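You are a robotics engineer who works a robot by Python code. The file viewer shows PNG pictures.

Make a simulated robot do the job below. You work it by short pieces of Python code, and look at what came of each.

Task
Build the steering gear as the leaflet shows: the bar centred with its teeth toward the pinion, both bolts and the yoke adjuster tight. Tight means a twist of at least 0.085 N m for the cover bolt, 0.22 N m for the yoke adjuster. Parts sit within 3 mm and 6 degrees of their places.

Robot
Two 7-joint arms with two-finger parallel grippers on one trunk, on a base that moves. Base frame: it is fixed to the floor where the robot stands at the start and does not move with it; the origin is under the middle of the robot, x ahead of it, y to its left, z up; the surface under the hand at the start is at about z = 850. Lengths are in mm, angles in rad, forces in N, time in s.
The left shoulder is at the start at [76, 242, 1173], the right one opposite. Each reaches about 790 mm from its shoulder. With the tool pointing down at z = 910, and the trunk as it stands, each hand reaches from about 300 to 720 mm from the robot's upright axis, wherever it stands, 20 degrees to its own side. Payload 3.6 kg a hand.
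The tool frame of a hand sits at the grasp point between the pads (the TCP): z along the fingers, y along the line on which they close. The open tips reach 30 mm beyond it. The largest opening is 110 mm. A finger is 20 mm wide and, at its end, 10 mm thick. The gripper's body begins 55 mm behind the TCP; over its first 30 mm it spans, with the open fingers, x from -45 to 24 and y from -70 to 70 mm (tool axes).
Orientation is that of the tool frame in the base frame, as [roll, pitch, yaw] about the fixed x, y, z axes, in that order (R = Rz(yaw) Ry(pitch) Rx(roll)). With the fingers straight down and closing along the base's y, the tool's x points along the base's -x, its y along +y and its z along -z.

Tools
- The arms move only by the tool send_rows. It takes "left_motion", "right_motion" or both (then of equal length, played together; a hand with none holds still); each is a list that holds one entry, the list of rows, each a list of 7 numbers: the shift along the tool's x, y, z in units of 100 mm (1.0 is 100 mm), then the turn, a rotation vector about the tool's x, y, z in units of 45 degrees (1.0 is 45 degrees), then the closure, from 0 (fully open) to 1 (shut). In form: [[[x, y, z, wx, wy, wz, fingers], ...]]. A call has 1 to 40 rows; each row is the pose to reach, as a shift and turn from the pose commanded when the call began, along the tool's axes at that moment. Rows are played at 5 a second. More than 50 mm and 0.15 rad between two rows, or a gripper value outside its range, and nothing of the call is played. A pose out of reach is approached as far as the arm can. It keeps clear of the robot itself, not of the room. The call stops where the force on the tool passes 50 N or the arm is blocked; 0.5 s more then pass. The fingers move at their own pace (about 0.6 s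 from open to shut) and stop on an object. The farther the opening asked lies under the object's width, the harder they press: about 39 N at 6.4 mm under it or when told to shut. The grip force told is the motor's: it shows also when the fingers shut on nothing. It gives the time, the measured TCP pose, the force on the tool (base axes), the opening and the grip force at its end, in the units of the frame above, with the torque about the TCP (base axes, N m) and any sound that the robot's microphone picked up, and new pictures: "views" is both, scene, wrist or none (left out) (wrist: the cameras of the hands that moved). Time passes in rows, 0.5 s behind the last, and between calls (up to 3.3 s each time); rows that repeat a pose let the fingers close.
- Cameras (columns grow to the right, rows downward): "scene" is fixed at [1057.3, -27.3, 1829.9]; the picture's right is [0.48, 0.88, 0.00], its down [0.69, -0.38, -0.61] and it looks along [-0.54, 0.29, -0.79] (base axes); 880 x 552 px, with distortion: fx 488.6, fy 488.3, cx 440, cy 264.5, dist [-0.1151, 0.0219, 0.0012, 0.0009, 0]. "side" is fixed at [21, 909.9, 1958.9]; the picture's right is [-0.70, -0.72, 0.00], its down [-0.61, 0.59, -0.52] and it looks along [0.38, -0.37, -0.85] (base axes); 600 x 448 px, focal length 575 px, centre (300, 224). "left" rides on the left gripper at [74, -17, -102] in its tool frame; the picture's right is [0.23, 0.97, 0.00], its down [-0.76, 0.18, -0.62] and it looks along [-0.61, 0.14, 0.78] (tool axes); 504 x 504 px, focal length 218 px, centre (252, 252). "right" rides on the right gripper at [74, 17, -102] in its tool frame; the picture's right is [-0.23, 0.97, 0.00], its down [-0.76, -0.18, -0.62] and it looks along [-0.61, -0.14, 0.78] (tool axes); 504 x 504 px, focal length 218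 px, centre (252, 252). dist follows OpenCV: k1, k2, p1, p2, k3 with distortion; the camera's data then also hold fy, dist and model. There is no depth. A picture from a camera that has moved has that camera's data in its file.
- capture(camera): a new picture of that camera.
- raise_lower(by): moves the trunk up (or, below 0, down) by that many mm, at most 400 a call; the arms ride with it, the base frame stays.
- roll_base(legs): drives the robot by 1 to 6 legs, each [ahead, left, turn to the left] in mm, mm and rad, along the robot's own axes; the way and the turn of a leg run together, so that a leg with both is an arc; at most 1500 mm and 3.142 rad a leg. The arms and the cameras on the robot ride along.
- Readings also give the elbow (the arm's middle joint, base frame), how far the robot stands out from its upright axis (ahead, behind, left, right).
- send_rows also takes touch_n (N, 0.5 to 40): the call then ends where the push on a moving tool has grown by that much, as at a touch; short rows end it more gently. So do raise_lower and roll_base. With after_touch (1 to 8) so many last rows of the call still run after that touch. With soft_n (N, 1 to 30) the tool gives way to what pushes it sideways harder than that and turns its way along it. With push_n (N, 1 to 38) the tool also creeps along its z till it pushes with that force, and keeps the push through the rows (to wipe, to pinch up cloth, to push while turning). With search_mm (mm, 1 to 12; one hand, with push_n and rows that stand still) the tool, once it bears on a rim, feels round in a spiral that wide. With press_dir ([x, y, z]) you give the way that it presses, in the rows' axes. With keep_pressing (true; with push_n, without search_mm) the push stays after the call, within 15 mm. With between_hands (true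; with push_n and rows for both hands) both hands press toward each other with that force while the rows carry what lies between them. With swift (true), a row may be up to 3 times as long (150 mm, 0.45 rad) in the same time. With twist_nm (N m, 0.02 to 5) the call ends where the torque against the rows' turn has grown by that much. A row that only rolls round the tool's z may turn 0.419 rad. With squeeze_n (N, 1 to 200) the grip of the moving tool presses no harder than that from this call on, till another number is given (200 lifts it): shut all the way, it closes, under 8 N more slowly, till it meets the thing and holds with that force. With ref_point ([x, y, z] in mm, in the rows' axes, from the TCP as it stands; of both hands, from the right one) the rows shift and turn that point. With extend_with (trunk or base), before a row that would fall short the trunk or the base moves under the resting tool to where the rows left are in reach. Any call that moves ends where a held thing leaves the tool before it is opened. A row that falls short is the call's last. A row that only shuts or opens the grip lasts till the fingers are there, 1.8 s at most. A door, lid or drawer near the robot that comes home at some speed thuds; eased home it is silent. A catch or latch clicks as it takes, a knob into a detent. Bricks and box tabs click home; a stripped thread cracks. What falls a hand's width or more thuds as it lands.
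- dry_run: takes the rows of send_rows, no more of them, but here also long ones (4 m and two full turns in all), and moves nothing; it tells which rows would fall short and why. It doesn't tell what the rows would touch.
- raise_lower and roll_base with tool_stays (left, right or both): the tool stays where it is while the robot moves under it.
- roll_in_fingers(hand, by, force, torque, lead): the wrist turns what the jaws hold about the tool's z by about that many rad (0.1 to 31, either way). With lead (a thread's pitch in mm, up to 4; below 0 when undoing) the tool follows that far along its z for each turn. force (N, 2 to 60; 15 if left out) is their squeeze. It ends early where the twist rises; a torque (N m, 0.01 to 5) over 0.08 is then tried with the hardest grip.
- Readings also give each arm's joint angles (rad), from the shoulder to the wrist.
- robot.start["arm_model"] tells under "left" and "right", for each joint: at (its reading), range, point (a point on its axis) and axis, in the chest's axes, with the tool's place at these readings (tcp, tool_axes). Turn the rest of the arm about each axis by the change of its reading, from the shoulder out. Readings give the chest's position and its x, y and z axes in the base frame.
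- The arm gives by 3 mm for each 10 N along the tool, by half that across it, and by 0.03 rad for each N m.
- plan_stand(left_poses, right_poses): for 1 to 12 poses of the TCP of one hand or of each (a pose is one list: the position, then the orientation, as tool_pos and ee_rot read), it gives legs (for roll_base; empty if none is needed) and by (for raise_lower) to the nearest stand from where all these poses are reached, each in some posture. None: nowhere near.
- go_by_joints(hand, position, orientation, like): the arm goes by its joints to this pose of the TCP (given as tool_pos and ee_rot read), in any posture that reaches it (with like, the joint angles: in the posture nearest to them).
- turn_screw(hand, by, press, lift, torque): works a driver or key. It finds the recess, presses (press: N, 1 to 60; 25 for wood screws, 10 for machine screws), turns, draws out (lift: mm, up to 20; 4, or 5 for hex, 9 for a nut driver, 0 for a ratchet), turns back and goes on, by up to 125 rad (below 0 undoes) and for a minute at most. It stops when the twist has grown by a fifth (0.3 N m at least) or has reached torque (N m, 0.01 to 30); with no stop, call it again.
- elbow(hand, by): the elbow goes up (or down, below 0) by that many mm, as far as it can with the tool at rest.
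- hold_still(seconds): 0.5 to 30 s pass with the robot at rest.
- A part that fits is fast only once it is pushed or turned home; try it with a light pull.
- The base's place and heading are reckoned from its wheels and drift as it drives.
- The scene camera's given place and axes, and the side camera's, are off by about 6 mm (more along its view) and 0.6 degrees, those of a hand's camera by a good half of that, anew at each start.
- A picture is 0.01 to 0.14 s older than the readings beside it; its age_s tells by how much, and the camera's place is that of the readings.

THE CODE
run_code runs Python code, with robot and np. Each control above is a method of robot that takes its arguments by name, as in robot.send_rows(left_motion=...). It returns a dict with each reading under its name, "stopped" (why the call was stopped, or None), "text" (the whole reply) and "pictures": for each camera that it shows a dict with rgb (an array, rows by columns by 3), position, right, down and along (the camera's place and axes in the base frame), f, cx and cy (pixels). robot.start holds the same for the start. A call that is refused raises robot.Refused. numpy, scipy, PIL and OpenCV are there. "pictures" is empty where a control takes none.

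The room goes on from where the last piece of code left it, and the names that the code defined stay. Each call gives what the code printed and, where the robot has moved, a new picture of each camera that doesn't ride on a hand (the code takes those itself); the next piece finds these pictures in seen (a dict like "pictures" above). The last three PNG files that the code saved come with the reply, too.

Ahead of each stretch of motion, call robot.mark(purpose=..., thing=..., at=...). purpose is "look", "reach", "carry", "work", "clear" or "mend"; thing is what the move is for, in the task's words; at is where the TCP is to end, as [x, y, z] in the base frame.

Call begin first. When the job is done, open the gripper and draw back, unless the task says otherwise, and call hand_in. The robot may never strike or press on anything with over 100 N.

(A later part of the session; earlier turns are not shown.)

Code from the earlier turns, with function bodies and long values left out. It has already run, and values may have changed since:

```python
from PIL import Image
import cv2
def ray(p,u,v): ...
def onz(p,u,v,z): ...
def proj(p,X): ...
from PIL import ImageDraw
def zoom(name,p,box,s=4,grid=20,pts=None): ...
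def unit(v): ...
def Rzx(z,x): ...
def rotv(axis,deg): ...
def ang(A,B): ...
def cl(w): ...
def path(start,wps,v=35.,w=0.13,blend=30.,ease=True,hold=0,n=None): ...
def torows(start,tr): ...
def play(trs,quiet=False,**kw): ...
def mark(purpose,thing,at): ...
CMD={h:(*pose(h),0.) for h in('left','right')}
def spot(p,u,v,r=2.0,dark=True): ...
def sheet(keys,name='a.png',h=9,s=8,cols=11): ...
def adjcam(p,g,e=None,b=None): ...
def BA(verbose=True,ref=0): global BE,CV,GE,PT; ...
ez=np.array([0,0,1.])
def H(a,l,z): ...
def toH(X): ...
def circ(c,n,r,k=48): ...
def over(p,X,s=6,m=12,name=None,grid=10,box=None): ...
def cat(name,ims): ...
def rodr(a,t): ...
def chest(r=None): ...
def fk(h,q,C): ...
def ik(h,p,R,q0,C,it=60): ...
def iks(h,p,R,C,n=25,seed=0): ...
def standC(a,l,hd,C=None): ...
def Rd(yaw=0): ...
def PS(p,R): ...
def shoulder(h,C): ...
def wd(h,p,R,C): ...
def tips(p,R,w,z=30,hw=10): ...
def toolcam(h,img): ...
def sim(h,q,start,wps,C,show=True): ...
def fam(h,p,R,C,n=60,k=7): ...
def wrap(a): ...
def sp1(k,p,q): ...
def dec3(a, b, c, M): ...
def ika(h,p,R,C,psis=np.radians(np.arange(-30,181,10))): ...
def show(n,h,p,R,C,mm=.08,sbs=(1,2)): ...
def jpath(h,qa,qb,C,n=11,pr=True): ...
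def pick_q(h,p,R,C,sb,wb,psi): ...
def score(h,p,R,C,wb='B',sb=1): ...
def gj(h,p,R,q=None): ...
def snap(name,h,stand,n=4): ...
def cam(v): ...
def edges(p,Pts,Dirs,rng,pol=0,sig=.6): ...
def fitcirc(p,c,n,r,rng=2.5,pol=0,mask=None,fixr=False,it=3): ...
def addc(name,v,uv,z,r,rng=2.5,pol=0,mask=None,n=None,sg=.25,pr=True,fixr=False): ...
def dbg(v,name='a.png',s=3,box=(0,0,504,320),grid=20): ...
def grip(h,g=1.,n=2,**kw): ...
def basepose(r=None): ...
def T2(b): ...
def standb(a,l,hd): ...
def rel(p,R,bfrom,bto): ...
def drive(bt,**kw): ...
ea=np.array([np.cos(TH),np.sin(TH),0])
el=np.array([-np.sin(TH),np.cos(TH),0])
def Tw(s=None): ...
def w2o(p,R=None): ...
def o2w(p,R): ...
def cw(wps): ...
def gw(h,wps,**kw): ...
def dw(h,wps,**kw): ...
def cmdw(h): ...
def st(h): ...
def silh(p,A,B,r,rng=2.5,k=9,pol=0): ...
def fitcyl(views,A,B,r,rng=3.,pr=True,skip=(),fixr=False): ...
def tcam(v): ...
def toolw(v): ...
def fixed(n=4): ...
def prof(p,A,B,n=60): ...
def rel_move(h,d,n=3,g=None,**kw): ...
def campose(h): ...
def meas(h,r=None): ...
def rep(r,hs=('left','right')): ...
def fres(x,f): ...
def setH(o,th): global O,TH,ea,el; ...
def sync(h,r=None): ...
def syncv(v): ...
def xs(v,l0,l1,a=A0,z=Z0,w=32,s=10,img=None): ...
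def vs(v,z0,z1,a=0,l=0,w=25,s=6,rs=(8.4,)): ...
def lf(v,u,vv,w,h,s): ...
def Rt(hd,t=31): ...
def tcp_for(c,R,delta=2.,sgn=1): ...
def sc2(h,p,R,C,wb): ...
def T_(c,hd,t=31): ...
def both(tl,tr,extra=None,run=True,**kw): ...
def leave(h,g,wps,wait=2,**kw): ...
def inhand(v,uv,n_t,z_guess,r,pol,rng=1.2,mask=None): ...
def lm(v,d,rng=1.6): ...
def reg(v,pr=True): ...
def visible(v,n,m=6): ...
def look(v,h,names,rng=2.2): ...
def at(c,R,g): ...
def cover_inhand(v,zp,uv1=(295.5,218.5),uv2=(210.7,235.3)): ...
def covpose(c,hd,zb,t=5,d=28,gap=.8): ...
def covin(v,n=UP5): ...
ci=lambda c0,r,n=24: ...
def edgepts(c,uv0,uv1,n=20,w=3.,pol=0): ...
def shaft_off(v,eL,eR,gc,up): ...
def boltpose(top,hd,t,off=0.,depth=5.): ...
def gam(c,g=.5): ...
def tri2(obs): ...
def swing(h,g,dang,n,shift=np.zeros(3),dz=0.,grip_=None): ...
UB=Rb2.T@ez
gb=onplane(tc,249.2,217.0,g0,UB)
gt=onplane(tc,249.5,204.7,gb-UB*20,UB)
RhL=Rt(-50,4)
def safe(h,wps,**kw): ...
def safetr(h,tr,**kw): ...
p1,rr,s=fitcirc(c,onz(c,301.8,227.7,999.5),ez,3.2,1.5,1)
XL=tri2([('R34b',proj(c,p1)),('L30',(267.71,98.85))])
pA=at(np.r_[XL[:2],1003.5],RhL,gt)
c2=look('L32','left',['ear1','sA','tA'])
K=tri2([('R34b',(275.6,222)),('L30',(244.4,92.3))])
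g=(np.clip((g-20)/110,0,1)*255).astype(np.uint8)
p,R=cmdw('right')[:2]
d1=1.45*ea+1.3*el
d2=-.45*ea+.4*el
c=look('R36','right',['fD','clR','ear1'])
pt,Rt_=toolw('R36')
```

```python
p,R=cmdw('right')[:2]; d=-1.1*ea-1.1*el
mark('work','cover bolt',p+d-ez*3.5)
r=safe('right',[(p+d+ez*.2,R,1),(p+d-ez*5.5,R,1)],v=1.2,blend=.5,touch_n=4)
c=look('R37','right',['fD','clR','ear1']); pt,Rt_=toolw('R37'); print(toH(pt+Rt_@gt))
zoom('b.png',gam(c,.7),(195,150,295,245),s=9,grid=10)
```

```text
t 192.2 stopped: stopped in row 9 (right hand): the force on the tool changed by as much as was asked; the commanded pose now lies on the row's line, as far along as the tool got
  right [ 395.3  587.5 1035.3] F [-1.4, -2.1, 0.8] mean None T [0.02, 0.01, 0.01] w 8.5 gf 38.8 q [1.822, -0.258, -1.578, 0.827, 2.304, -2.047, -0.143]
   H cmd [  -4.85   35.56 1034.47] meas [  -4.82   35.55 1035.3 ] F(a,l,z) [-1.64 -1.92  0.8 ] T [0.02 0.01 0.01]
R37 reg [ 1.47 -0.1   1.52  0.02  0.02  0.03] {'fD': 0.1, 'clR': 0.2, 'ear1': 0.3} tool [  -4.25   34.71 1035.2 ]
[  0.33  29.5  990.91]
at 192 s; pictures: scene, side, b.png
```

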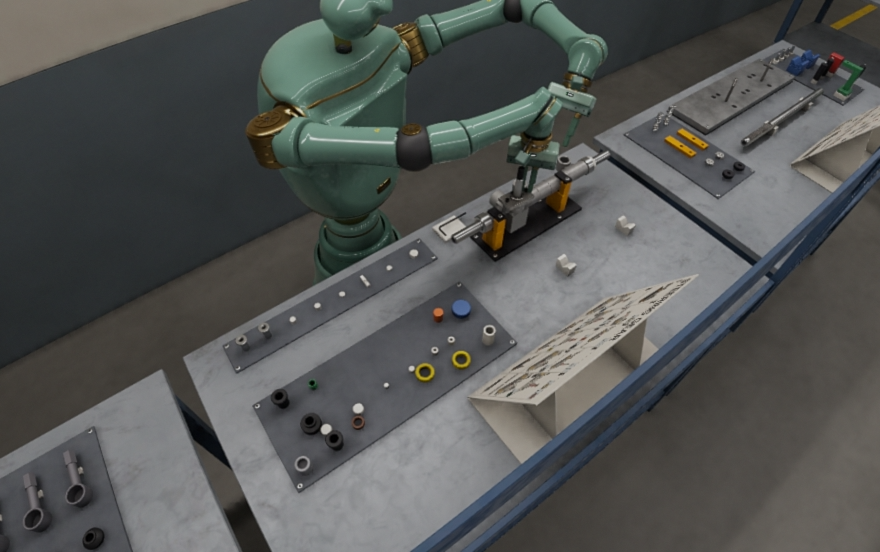

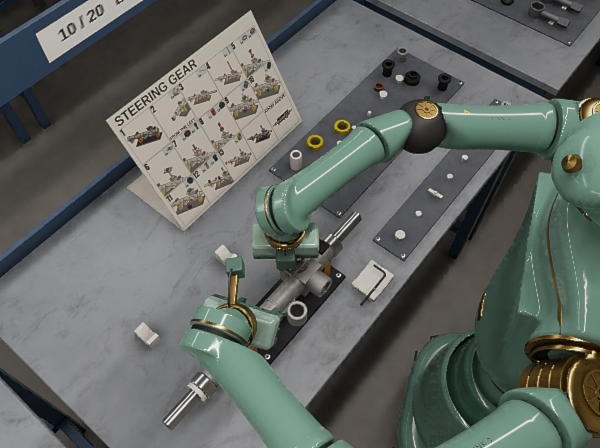

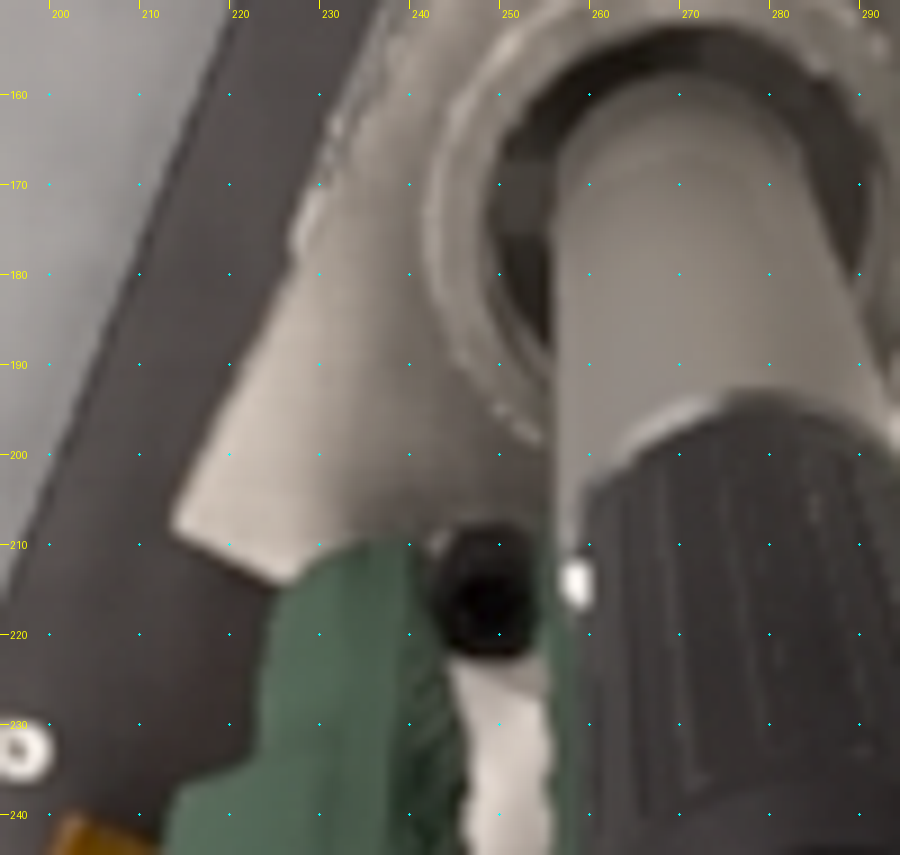

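```python
gmid=(gt+gb)/2
tr=[CMD['right']]+cw(swing('right',gmid,-68,9,shift=-.25*ea-.3*el))
r=safetr('right',tr,push_n=3,press_dir=[float(x) for x in -UB])
if r is not None:
    r=rel_move('right',ez*3.2,n=2,hold=3)
    c=look('R38','right',['fD','clR','ear1','fA']); pt,Rt_=toolw('R38'); print(toH(pt+Rt_@gt))
    zoom('b.png',gam(c,.7),(150,100,350,280),s=5,grid=20)
```

```text
t 194.6 stopped: None
  right [ 404.2  588.5 1034.6] F [-1.1, -0.4, 5.2] mean None T [-0.01, -0.02, 0.01] w 8.5 gf 39.2 q [1.873, -0.305, -1.723, 0.674, 2.496, -1.995, 0.899]
   H cmd [   2.76   35.47 1031.83] meas [   4.14   35.6  1034.6 ] F(a,l,z) [-1.14 -0.26  5.2 ] T [-0.01 -0.02  0.01]
t 195.7 stopped: None
  right [ 404.3  588.6 1034.6] F [-3.0, -1.3, -5.9] mean [-3.19, -1.39, -5.14] T [-0.01, 0.07, 0.0] w 8.5 gf 39.2 q [1.868, -0.3, -1.686, 0.681, 2.477, -2.023, 0.92]
   H cmd [   2.76   35.47 1035.03] meas [   4.25   35.68 1034.6 ] F(a,l,z) [-3.14 -0.93 -5.9 ] T [-0.    0.07  0.  ]
R38 reg [ 1.46 -0.4  -0.02 -0.17 -0.07 -0.09] {'fD': 0.5, 'clR': 0.1, 'ear1': 0.2, 'fA': 0.4} tool [   2.73   35.54 1034.09]
[ -0.31  29.14 989.83]
at 196 s; pictures: scene, side, b.png
```

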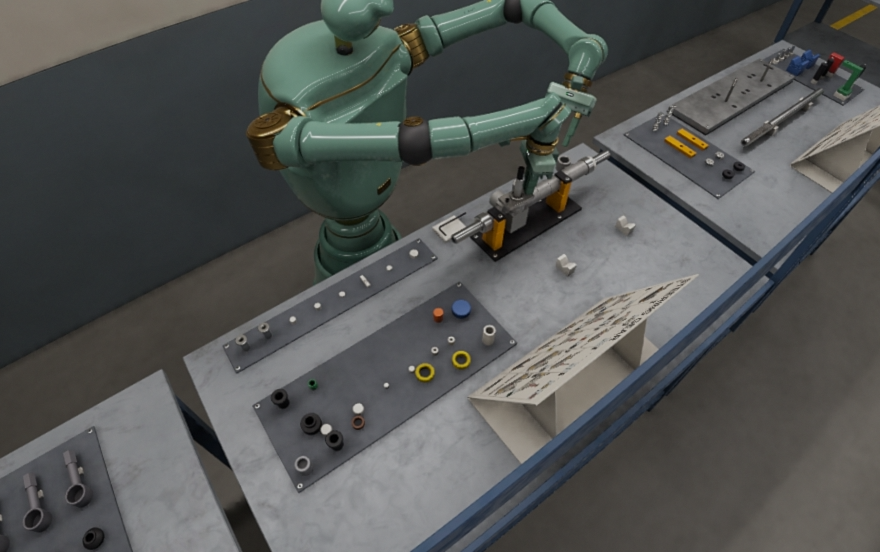

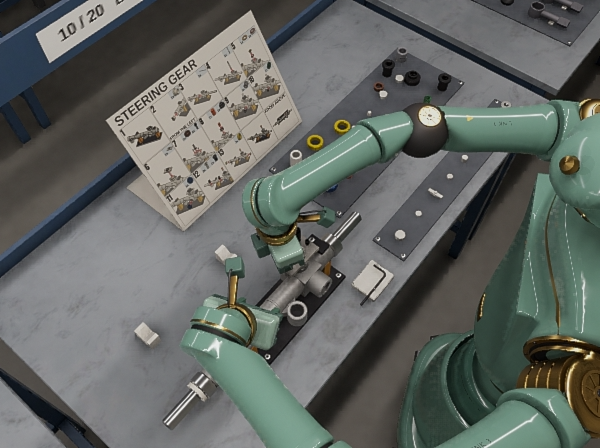

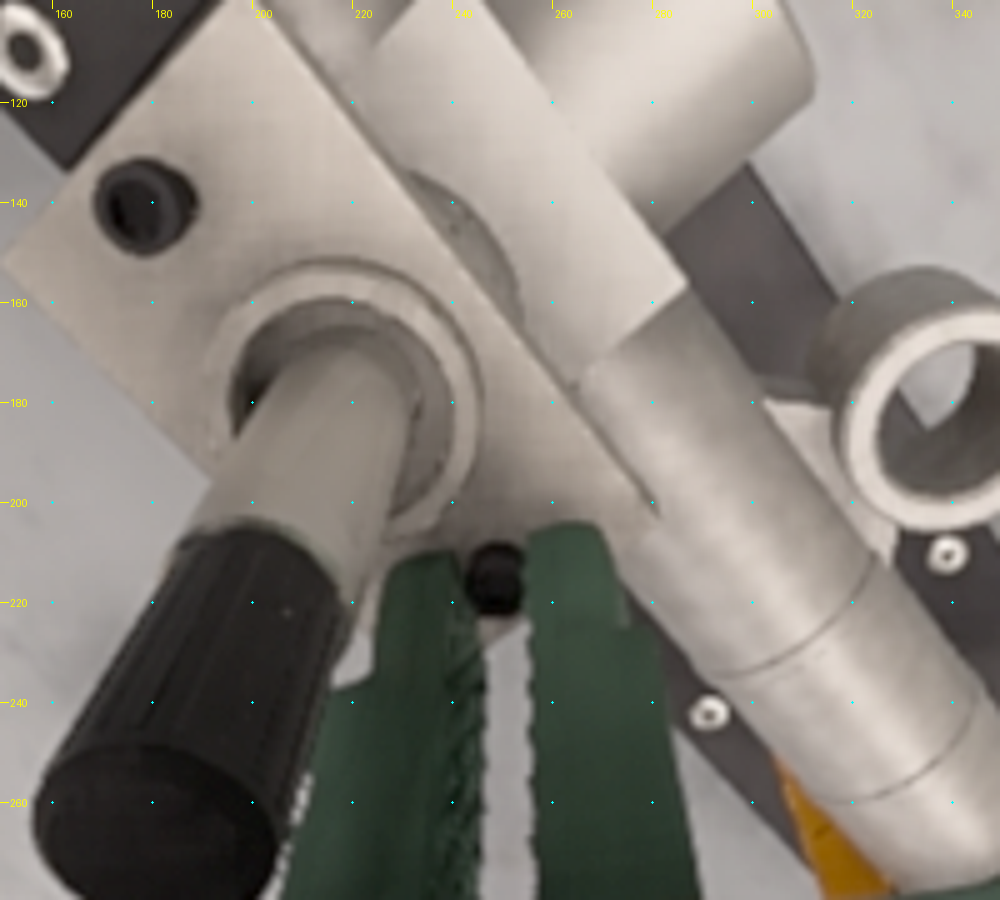

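```python
ims=[]
for v in ['R28','R34b','L30','R38','R37','R30']:
    c=cam(v); uv=proj(c,np.array([H(-129,-40,865),H(-135,-145,865),H(-90,-145,865),H(-90,-70,865)])); u0,v0=(uv.min(0)-10).astype(int); print(v,uv.round(0).tolist())
def topview(v,a0,a1,l0,l1,z,s=5):
    c=cam(v); A,Lg=np.meshgrid(np.arange(a1,a0,-1/s),np.arange(l1,l0,-1/s),indexing='ij')
    P=H(0,0,z)[None]+A.reshape(-1,1)*ea+Lg.reshape(-1,1)*el; uv=proj(c,P).astype(np.float32)
    im=cv2.remap(c['rgb'],uv[:,0].reshape(A.shape),uv[:,1].reshape(A.shape),cv2.INTER_CUBIC); im=Image.fromarray(im); d=ImageDraw.Draw(im)
    for a in range(int(np.ceil(a0/10))*10,int(a1),10):
        d.text((0,(a1-a)*s-5),str(a),fill=(255,255,0))
        for l in range(int(np.ceil(l0/10))*10,int(l1)+1,10): d.ellipse([(l1-l)*s-1,(a1-a)*s-1,(l1-l)*s+1,(a1-a)*s+1],fill=(0,255,255))
    for l in range(int(np.ceil(l0/20))*20,int(l1)+1,20): d.text(((l1-l)*s-8,0),str(l),fill=(255,255,0))
    d.text((30,15),v,fill=(255,0,0)); return im
def grid(name,ims,cols=2):
    w=max(i.width for i in ims); h=max(i.height for i in ims); rows=-(-len(ims)//cols); o_=Image.new('RGB',(w*cols,h*rows))
    for k,i in enumerate(ims): o_.paste(i,((k%cols)*w,(k//cols)*h))
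    o_.save(name)
grid('a.png',[topview(v,-150,-80,-160,-35,865.5,5) for v in ['R28','R34b','L30','R38','R29','R30']])
```

```text
R28 [[340.0, 168.0], [411.0, 76.0], [377.0, 55.0], [329.0, 134.0]]
R34b [[395.0, 178.0], [472.0, 96.0], [445.0, 72.0], [391.0, 142.0]]
L30 [[337.0, 160.0], [371.0, 110.0], [351.0, 94.0], [328.0, 132.0]]
R38 [[313.0, -5.0], [231.0, -200.0], [186.0, -116.0], [255.0, 1.0]]
R37 [[374.0, 161.0], [460.0, 60.0], [428.0, 30.0], [368.0, 117.0]]
R30 [[343.0, 8.0], [250.0, -195.0], [204.0, -85.0], [282.0, 25.0]]
at 196 s; pictures: a.png
```

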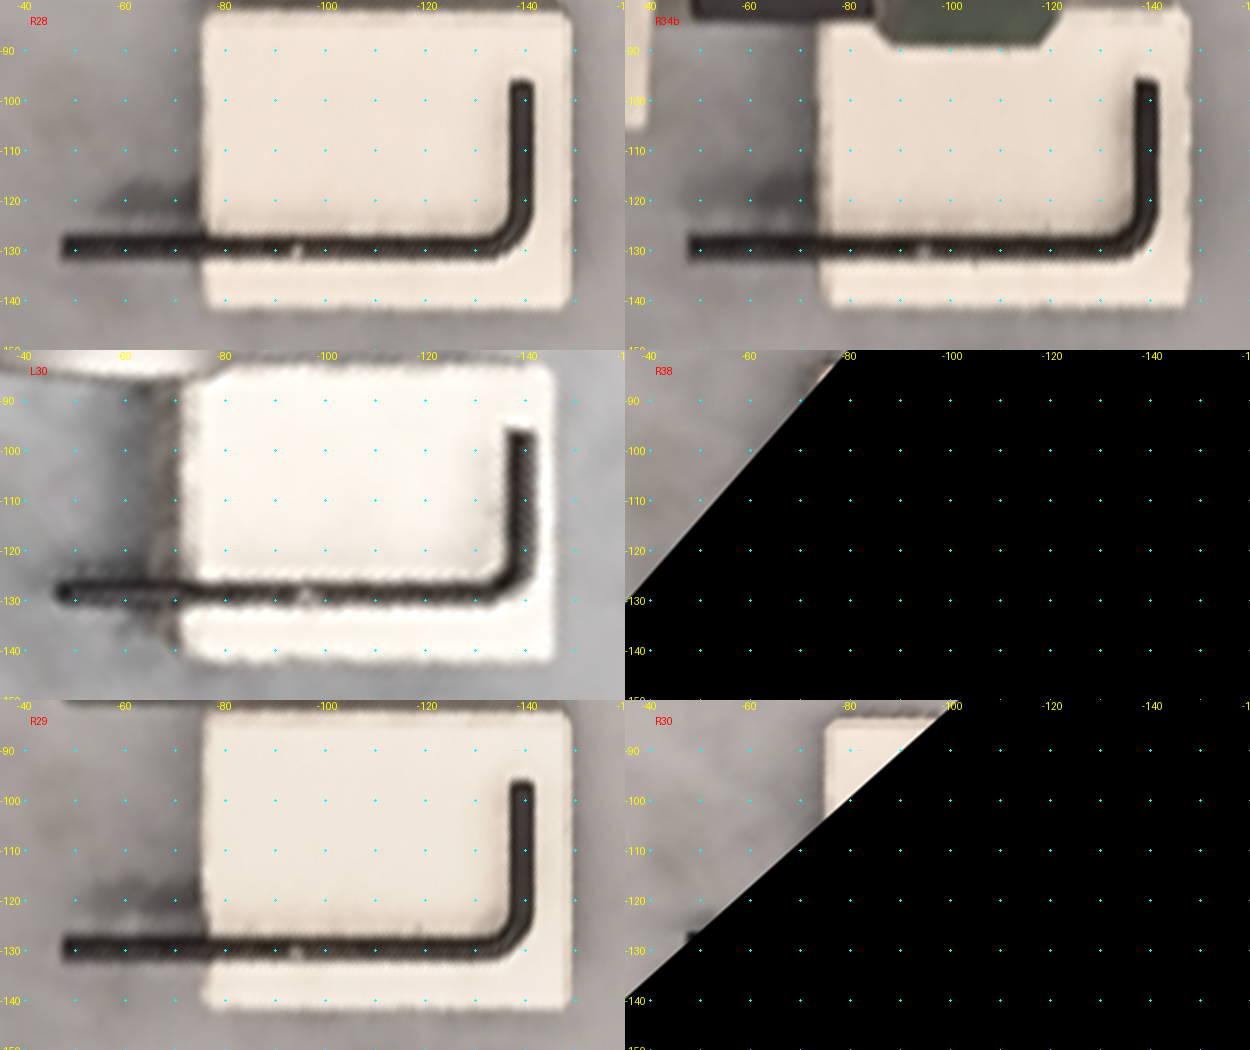

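```python
C=chest()
KT=H(-129.3,-47.3,865.2)   # key tip on block
lean=10
RLk=rotv(el,-lean)@Rt(-90,0); print(RLk[:,2]@ea)
pLk=KT-el*12.5-RLk@np.array([0,0,23.])
show('pick','left',*w2o(pLk,RLk),C,sbs=(1,))
# key in left frame
kT=RLk.T@(KT-pLk); ku=RLk.T@(-el); ks=RLk.T@ea
def hand_over(T,t,psi):
    u=rotv(ez,psi)@(-el*np.cos(np.radians(t))+ez*np.sin(np.radians(t))); s=rotv(ez,psi)@ea
    M=np.stack([u,s,np.cross(u,s)],1)@np.stack([ku,ks,np.cross(ku,ks)],1).T
    return (T-M@kT,M),(T+u*89.3,Rzx(-u,s))
for T,t,psi in [(H(-110,-60,1020),45,0),(H(-110,-60,1020),60,0),(H(-110,-60,1020),75,0),(H(-110,-60,1020),60,20),(H(-110,-60,1020),90,20)]:
    Lq,Rq=hand_over(T,t,psi); print('--',t,psi)
    show('L','left',*w2o(*Lq),C,sbs=(1,)); show('R','right',*w2o(*Rq),C,sbs=(1,))
```

```text
0.1736481776669304
pick 
    1A psi 40 .. 140 (11) best 50 [ 0.91  0.36 -1.12  2.14  1.76 -2.5  -2.69] [-304.  176.  968.]
    1B psi 40 .. 140 (8) best 100 [ 1.7   0.4  -1.91  2.14 -2.41  1.51 -0.53] [-231.  213. 1161.]
-- 45 0
L 
    1A psi 20 .. 120 (6) best 100 [ 1.94  0.83 -1.83  2.14  2.3  -0.81  2.56] [-335.  298. 1221.]
    1B psi 30 .. 130 (11) best 80 [ 1.5   0.83 -1.32  2.14 -1.63  1.17 -0.96] [-335.  298. 1134.]
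R 
    1A psi 40 .. 140 (11) best 80 [ 1.6   0.72 -1.28  2.39 -2.2   1.27  1.74] [ -19. -520. 1156.]
    1B psi 20 .. 140 (13) best 80 [ 1.6   0.72 -1.28  2.39  1.65 -1.27 -0.7 ] [ -19. -520. 1156.]
-- 60 0
L 
    1A psi 50 .. 100 (6) best 80 [ 1.38  0.91 -1.3   2.1   2.34 -0.97  2.47] [-364.  307. 1112.]
    1B psi 10 .. 120 (12) best 80 [ 1.38  0.91 -1.3   2.1  -1.31  0.97 -1.18] [-364.  307. 1112.]
R 
    1A psi 50 .. 150 (11) best 80 [ 1.71  0.5  -1.25  2.2  -2.13  1.64  1.58] [  -6. -453. 1183.]
    1B psi 40 .. 150 (12) best 80 [ 1.71  0.5  -1.25  2.2   1.99 -1.64 -0.58] [  -6. -453. 1183.]
-- 75 0
L 
    1A psi -10 .. 120 (9) best 60 [ 0.85  0.79 -0.78  2.03  2.41 -1.16  2.42] [-392.  275. 1012.]
    1B psi 0 .. 120 (13) best 80 [ 1.23  0.94 -1.27  2.03 -0.95  0.88 -1.52] [-383.  308. 1087.]
R 
    1A psi 60 .. 160 (11) best 80 [ 1.77  0.28 -1.24  1.96 -2.19  2.    1.38] [ -10. -384. 1201.]
    1B psi 60 .. 150 (10) best 80 [ 1.77  0.28 -1.24  1.96  2.28 -2.   -0.43] [ -10. -384. 1201.]
-- 60 20
L 
    1A psi 0 .. 120 (3) best 120 [ 2.29  0.81 -2.4   2.34 -2.07 -0.03  0.43] [-358.  292. 1283.]
    1B psi 10 .. 120 (12) best 80 [ 1.31  0.99 -1.27  2.34 -1.85  0.74 -0.41] [-391.  316. 1108.]
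R 
    1A psi 40 .. 150 (12) best 80 [ 1.72  0.52 -1.27  2.05 -1.89  1.56  1.09] [  -7. -461. 1184.]
    1B psi 40 .. 130 (10) best 80 [ 1.72  0.52 -1.27  2.05  2.17 -1.56 -1.13] [  -7. -461. 1184.]
-- 90 20
L 
    1A psi 0 .. 120 (11) best 70 [ 0.68  0.97 -0.89  2.22  2.43 -0.46  1.97] [-454.  292. 1017.]
    1B psi -20 .. 100 (13) best 80 [ 0.92  1.04 -1.18  2.22 -0.48  0.35 -1.77] [-440.  310. 1056.]
R 
    1A psi 70 .. 170 (11) best 90 [ 1.92  0.09 -1.39  1.67 -2.12  2.17  0.87] [ -30. -329. 1243.]
    1B psi 70 .. 130 (7) best 90 [ 1.92  0.09 -1.39  1.67  2.55 -2.17 -0.76] [ -30. -329. 1243.]
at 196 s; pictures: none, as the robot has not moved
```

```python
TH_=H(-115,-45,1015); (pLh,RLh),(pRh,RRh)=hand_over(TH_,65,0)
p,R=cmdw('right')[:2]
pW=pRh+ez*95-el*125+ea*45
wr=[(p+ez*14,R,cl(16)),(H(-25,33,1085),Rt(-112,3),cl(16)),(H(-50,-30,1150),Rt(-80,0),cl(16)),(pW,RRh,cl(16))]
tr=leave('right',cl(16),wr,wait=2,v=32,w=.145,blend=30)
pl0,Rl0=cmdw('left')[:2]
wl=[(H(-125,60,1060),rotv(el,-8)@Rt(-82,18),cl(30)),(H(-138,-45,980),RLk,cl(16)),(pLk-RLk[:,2]*28,RLk,cl(16))]
tl=[CMD['left']]*9+path(CMD['left'],cw(wl),v=30,w=.12,blend=40)
print(len(tl),len(tr))
mark('reach','hex key',pLk)
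r=both(tl,tr)
c=look('L33','left',['sA','sB','tA','tB','fA','fD','p1','p2','p3']); c2=look('R39','right',['fA','fD','clR','sA','sB','tA','tB','p1'])
Image.fromarray(c['rgb']).resize((1008,1008)).save('a.png'); Image.fromarray(c2['rgb']).resize((1008,1008)).save('b.png')
```

```text
23 20
23 every row is in reach
t 201.7 stopped: None
  left [274.2 477.6 915.8] F [-0.1, 0.2, -0.5] mean None T [0.02, 0.01, -0.02] w 16.4 gf 0.0 q [2.089, 0.25, -2.196, 2.183, -2.072, 1.093, -0.274]
  right [ 358.6  338.6 1193.5] F [0.0, 0.0, 0.3] mean None T [0.0, 0.0, -0.02] w 15.6 gf 0.2 q [1.646, 0.618, -0.761, 2.122, 2.656, -2.314, -0.398]
   H cmd [-138.16  -59.8   915.43] meas [-136.9   -60.89  915.8 ] F(a,l,z) [-0.08  0.21 -0.5 ] T [ 0.02  0.01 -0.02]
   H cmd [ -70.   -207.74 1190.93] meas [ -67.72 -208.06 1193.5 ] F(a,l,z) [0.  0.  0.3] T [ 0.    0.   -0.02]
L33 reg [ 0.79  0.32 -0.31  0.01  0.01  0.02] {'fA': 0.2, 'fD': 0.1} tool [-136.78  -61.25  914.93]
R39 reg [ 1.66  0.03 -0.22 -0.01 -0.13 -0.07] {'fA': 0.1, 'fD': 0.2, 'clR': 0.1, 'sA': 0.0, 'tA': 0.4, 'tB': 1.8, 'p1': 0.3} tool [ -68.41 -207.47 1191.72]
at 202 s; pictures: scene, side, a.png, b.png
```

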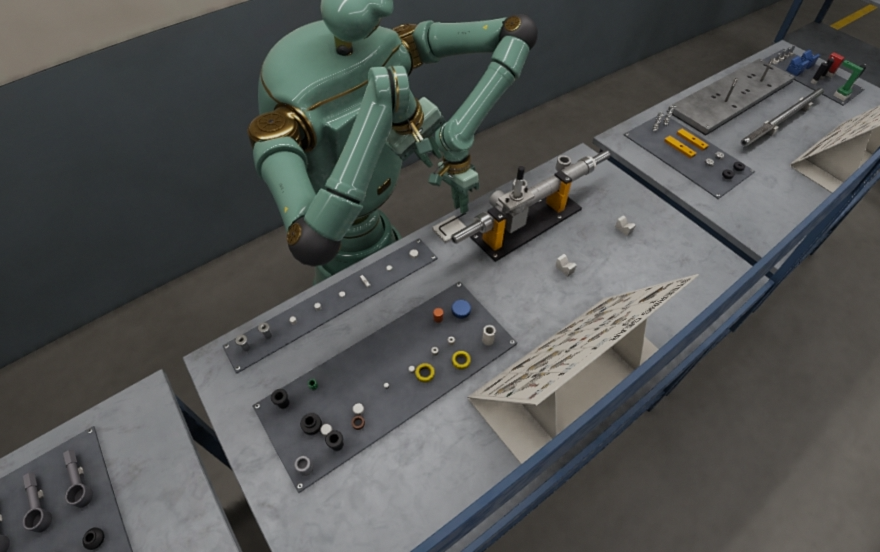

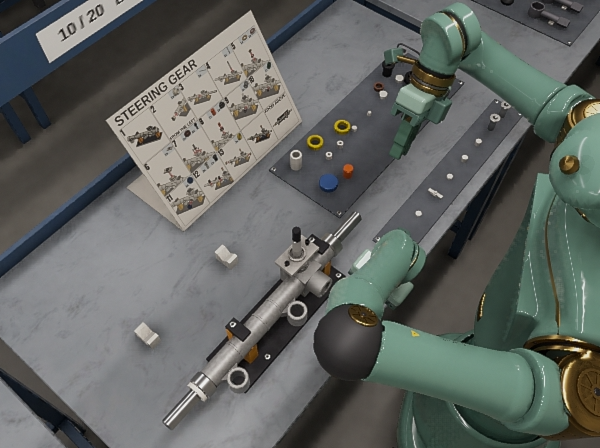

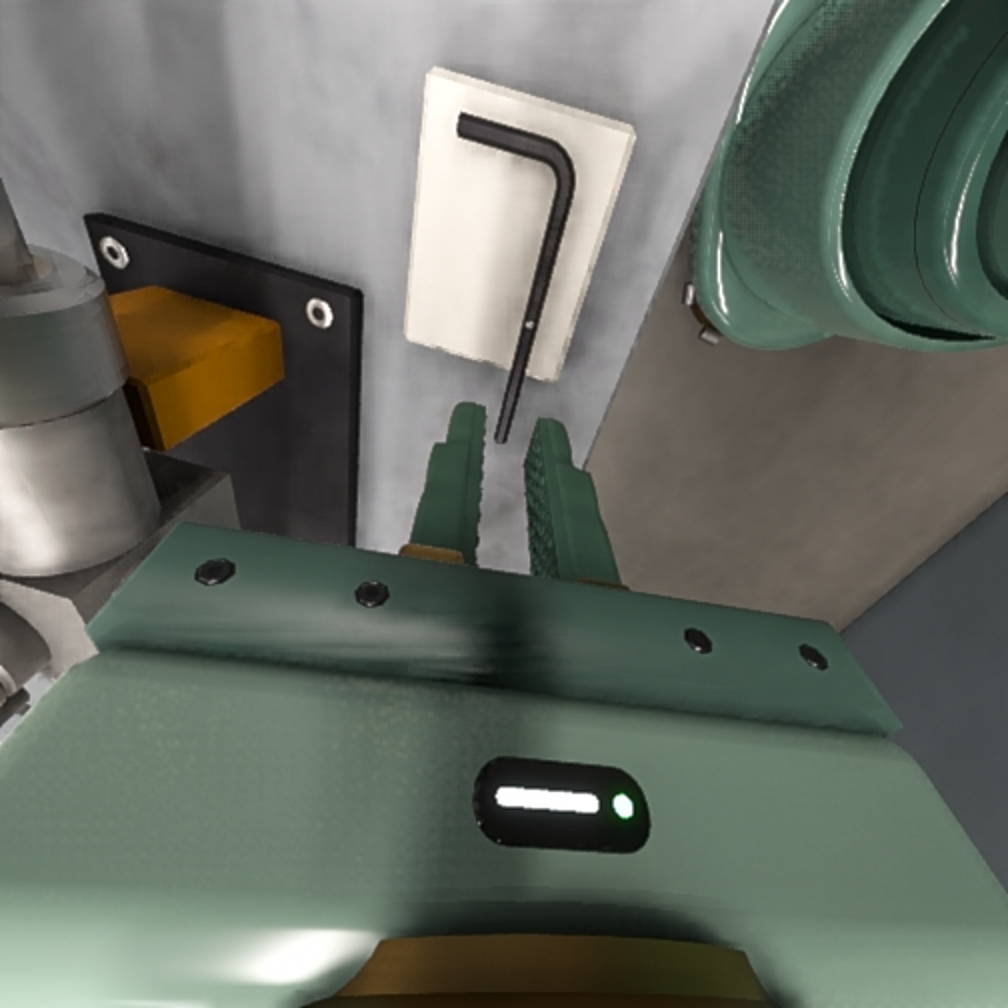

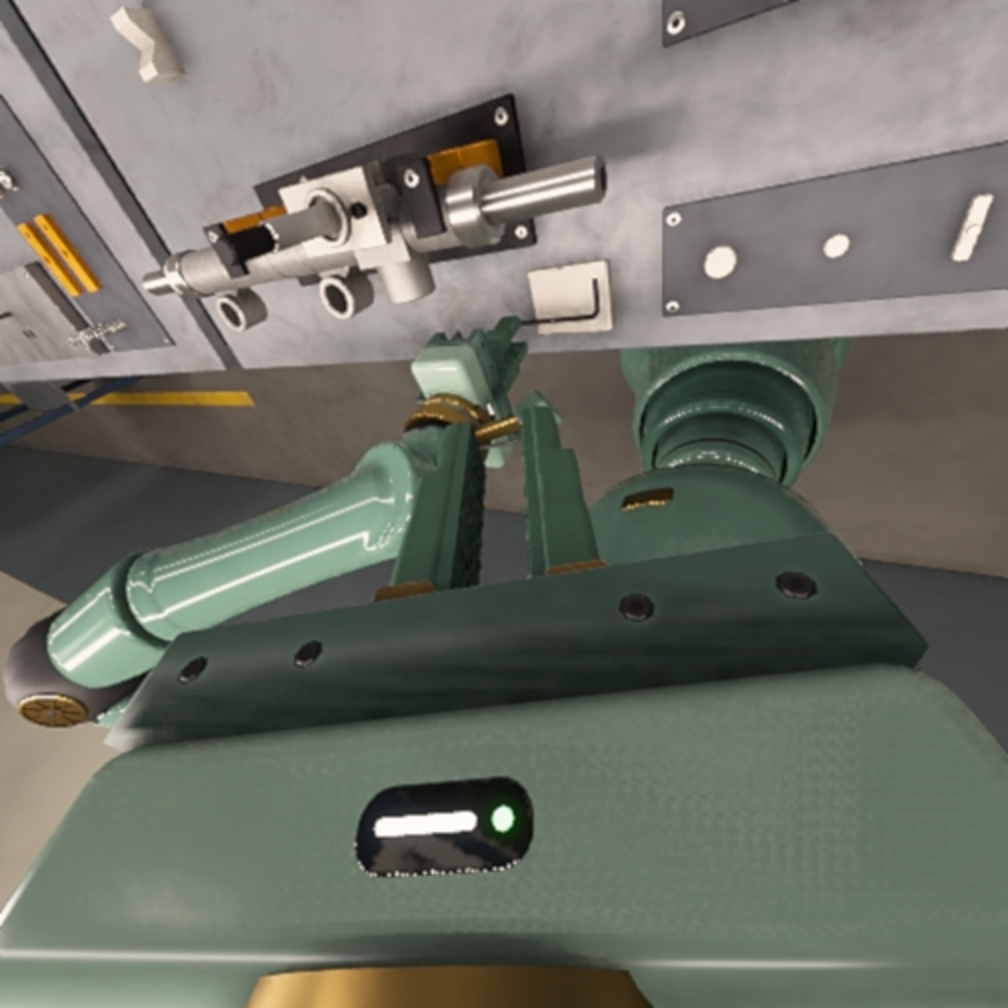

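```python
grid('a.png',[topview(v,-150,-80,-160,-35,865.2,5) for v in ['L33','R39','R28','R34b']])
zoom('b.png',cam('L33'),(215,45,305,230),s=5.5,grid=10)
```

```text
at 202 s; pictures: a.png, b.png
```

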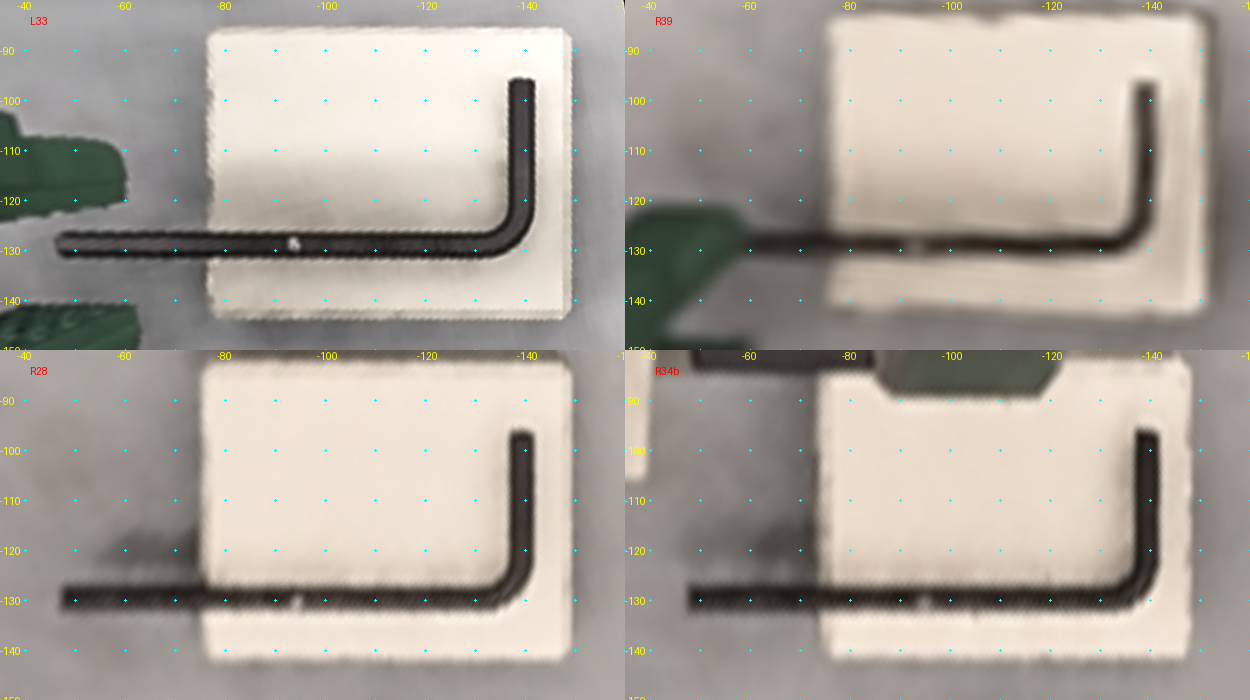

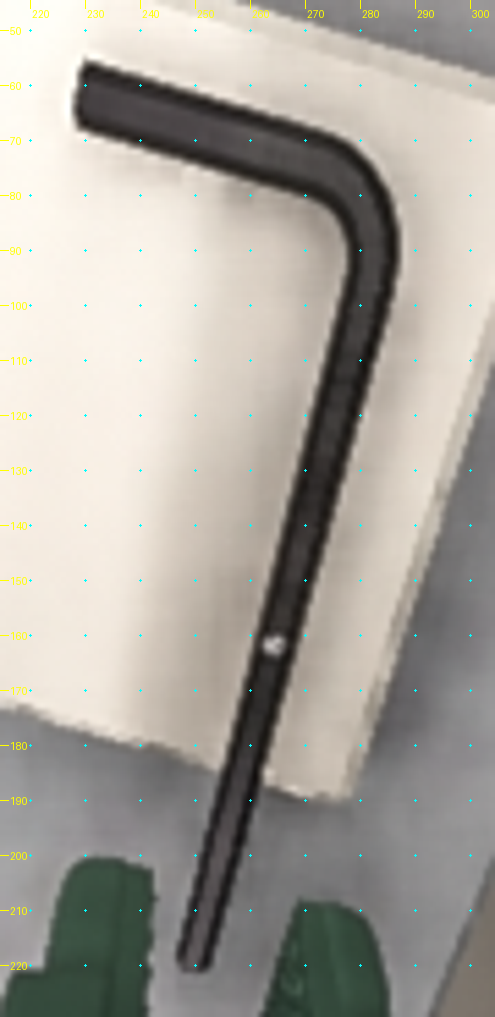

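```python
c=cam('L33'); out=[]
for e in [((276.3,100),(249.3,208)),((285.8,100),(255.3,210))]:
    E=edgepts(c,*e,n=24,w=2.2); X=np.array([toH(onz(c,u,w,865.5)) for u,w in E]); k=np.polyfit(X[:,1],X[:,0],1); out.append(k); print(np.degrees(k[0]),np.polyval(k,-60),np.std(X[:,0]-np.polyval(k,X[:,1])))
pt,Rt_=toolw('L33'); pc,Rc=cmdw('left')[:2]; print('tool x',toH(H(0,0,0)+Rt_[:,0]*100),ang(Rt_,Rc))
ka=np.mean([np.polyval(k,-60) for k in out]); KT=H(ka,-47.2,865.5)
pLk=KT-el*12.5-RLk@np.array([0,0,23.]); off=pt-pc
r=safe('left',[(pLk-off,RLk,cl(13))],v=10)
c=look('L34','left',['fA','fD']); pt,Rt_=toolw('L34'); print(Rt_.T@(KT-pt))
zoom('b.png',cam('L34'),(200,30,330,260),s=4.5,grid=10)
```

```text
0.07175032694717272 -126.25745163220672 0.0357039899543767
0.16550315685412903 -131.5292912897225 0.029835743661109245
tool x [   0.19 -100.      0.35] 0.004662244624653276
t 203.0 stopped: None
  left [276.2 479.8 887.4] F [-0.8, 0.3, -0.1] mean None T [0.0, 0.0, 0.0] w 13.5 gf 0.1 q [2.023, 0.23, -2.232, 2.145, -2.14, 1.072, -0.244]
   H cmd [-134.26  -58.25  888.64] meas [-134.68  -58.91  887.4 ] F(a,l,z) [-0.76  0.39 -0.1 ] T [0. 0. 0.]
L34 reg [ 0.42  0.72 -0.37  0.02  0.03  0.03] {'fA': 0.2, 'fD': 0.1} tool [-133.54  -59.89  888.15]
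[-12.79  -0.73  23.06]
at 203 s; pictures: scene, side, b.png
```

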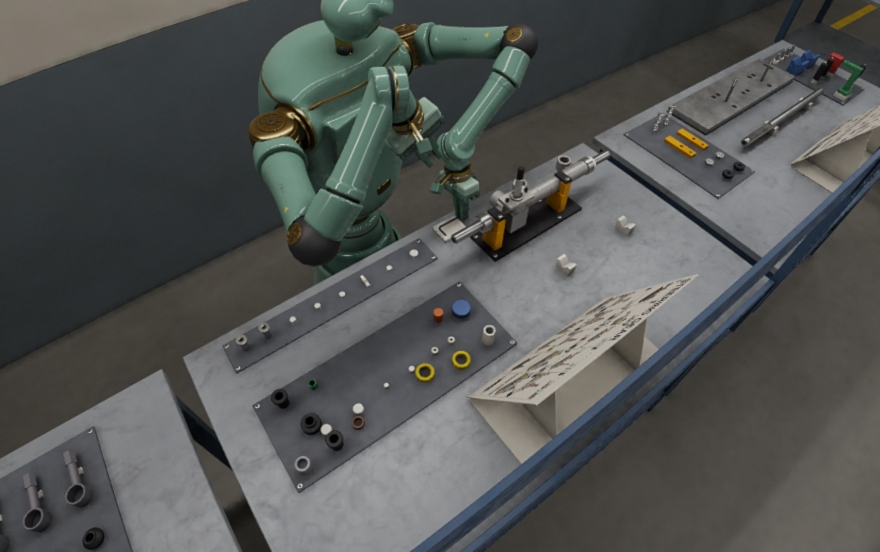

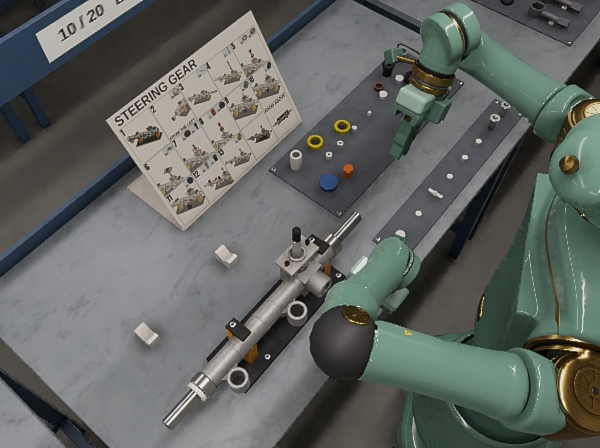

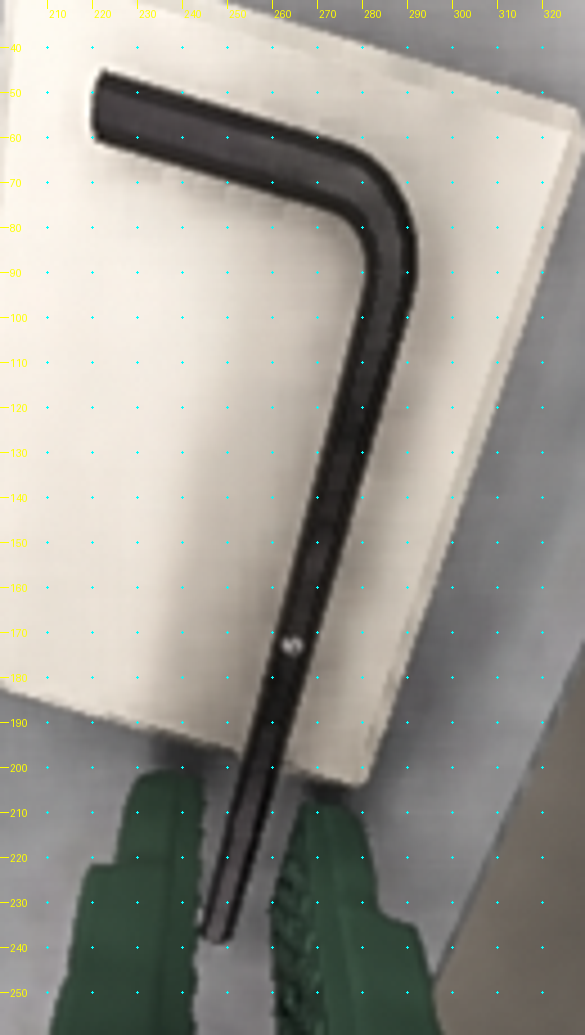

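```python
r=grip('left',1.,2); st('left')
mark('carry','hex key',pLh)
r=rel_move('left',ez*25,n=4)
c=look('L35','left',['fA','fD']); c2=look('R40','right',['fA','fD','clR','sA','tA','p1'])
cat('b.png',[zoom(None,cam('L35'),(200,10,330,260),s=4,grid=10),zoom(None,gam(c2,.8),(230,110,330,210),s=8,grid=10)])
```

```text
t 203.8 stopped: None
  left [278.  478.1 889.4] F [-0.2, -0.4, 1.5] mean [-0.15, 0.12, 0.36] T [-0.04, -0.03, -0.04] w 3.9 gf 38.3 q [2.025, 0.232, -2.232, 2.143, -2.136, 1.07, -0.248]
   H cmd [-134.26  -58.25  888.64] meas [-133.07  -60.79  889.4 ] F(a,l,z) [-0.25 -0.37  1.5 ] T [-0.04 -0.02 -0.04]
t 204.9 stopped: None
  left [277.9 479.9 913.1] F [1.3, 0.1, -0.5] mean None T [0.01, -0.03, 0.05] w 4.0 gf 38.5 q [2.082, 0.255, -2.196, 2.169, -2.068, 1.093, -0.293]
   H cmd [-134.26  -58.25  913.64] meas [-132.97  -58.99  913.1 ] F(a,l,z) [ 1.3  -0.06 -0.5 ] T [ 0.01 -0.03  0.05]
L35 reg [ 0.32  0.34 -0.97 -0.01  0.06  0.03] {'fA': 0.2, 'fD': 0.2} tool [-133.33  -59.4   913.89]
R40 reg [ 1.54  0.11 -0.5  -0.   -0.17 -0.01] {'fA': 0.0, 'fD': 0.2, 'clR': 0.2, 'sA': 0.1, 'tA': 0.2, 'p1': 0.1} tool [ -68.45 -207.64 1191.41]
at 205 s; pictures: scene, side, b.png
```

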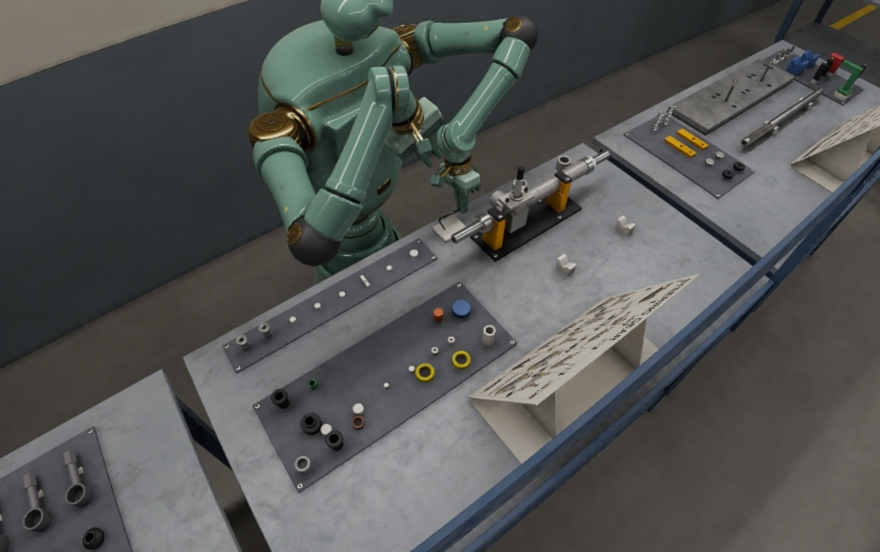

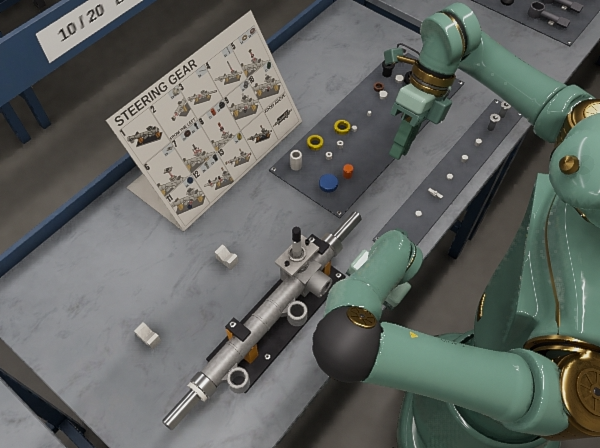

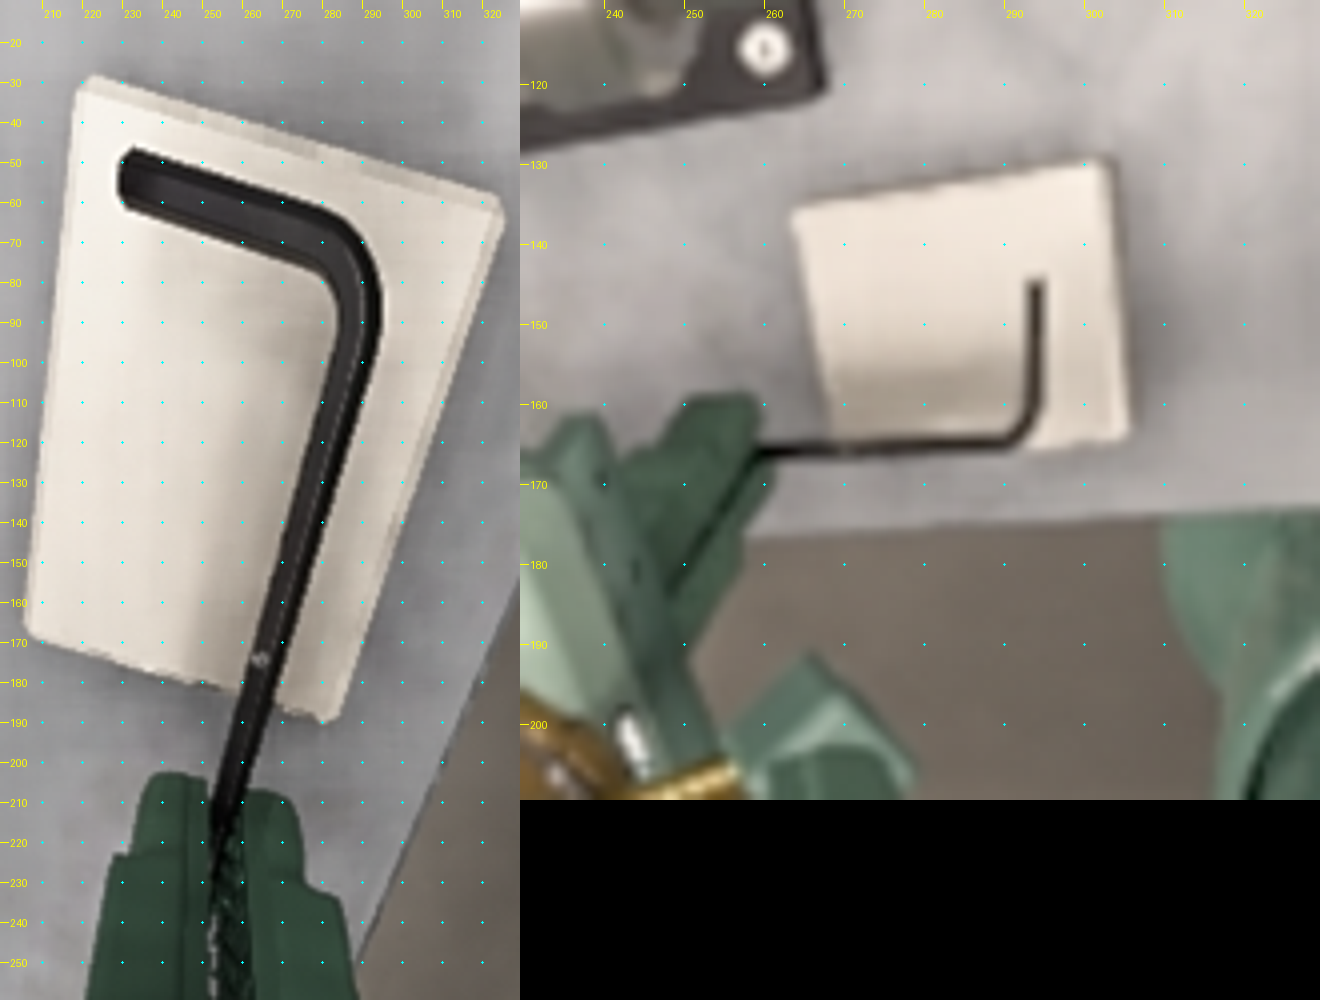

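```python
pt,Rt_=toolw('L35'); inL=lambda X: Rt_.T@(X-pt)
E_=tri2([('L35',(231,53.8)),('R40',(293.8,144.2))]); print('short end',inL(E_))
M_=tri2([('L35',(264.6,174.3)),('R40',(270,165.6))]); print('mark',inL(M_))
# long arm plane from each view
def plane(v,e1,e2,w=2.2,n=16):
    c=cam(v); ns=[]
    for e in (e1,e2):
        E=edgepts(c,*e,n=n,w=w); D=np.array([unit(ray(c,u,w_)[1]) for u,w_ in E]); nn=np.linalg.svd(D)[2][-1]
        if ns and nn@ns[0]<0: nn=-nn
        ns.append(nn)
    return c['position'],unit(ns[0]+ns[1])
def line2(P1,P2):
    (o1,n1),(o2,n2)=P1,P2; d=unit(np.cross(n1,n2)); X=np.linalg.solve(np.array([n1,n2,d]),[n1@o1,n2@o2,d@o1]); return X,d
PL=plane('L35',((282.5,100),(255.7,198)),((293.7,101),(262.7,199))); PR=plane('R40',((271,164.5),(288,163.7)),((271,166.6),(288,165.8)),w=1.0)
X,d=line2(PL,PR); d*=np.sign(d@-el); a_=inL(X); b_=Rt_.T@d; print(b_,a_+b_*(0-a_[0])/b_[0],a_+b_*(80-a_[0])/b_[0])
PL2=plane('L35',((237,47.5),(275,59.5)),((235,63),(273,75.5))); PR2=plane('R40',((292.7,146),(292.7,159)),((295,146),(295,159)),w=1.0)
X2,d2=line2(PL2,PR2); d2*=np.sign(d2@ea); print(Rt_.T@d2,inL(X2))
```

```text
[ -98.77 -139.52  886.21] [array([-0.3,  0.3]), array([0.1, 0.1])]
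short end [ 80.16 -28.95  33.43]
[-128.72  -93.04  894.65] [array([-0.5,  0.8]), array([0.3, 0. ])]
mark [33.6  -1.09 19.83]
[ 1.    0.01 -0.04] [ 0.    0.14 23.31] [80.    0.66 19.73]
[ 0.03 -0.86  0.5 ] [77.73 39.23 -5.3 ]
at 205 s; pictures: none, as the robot has not moved
```

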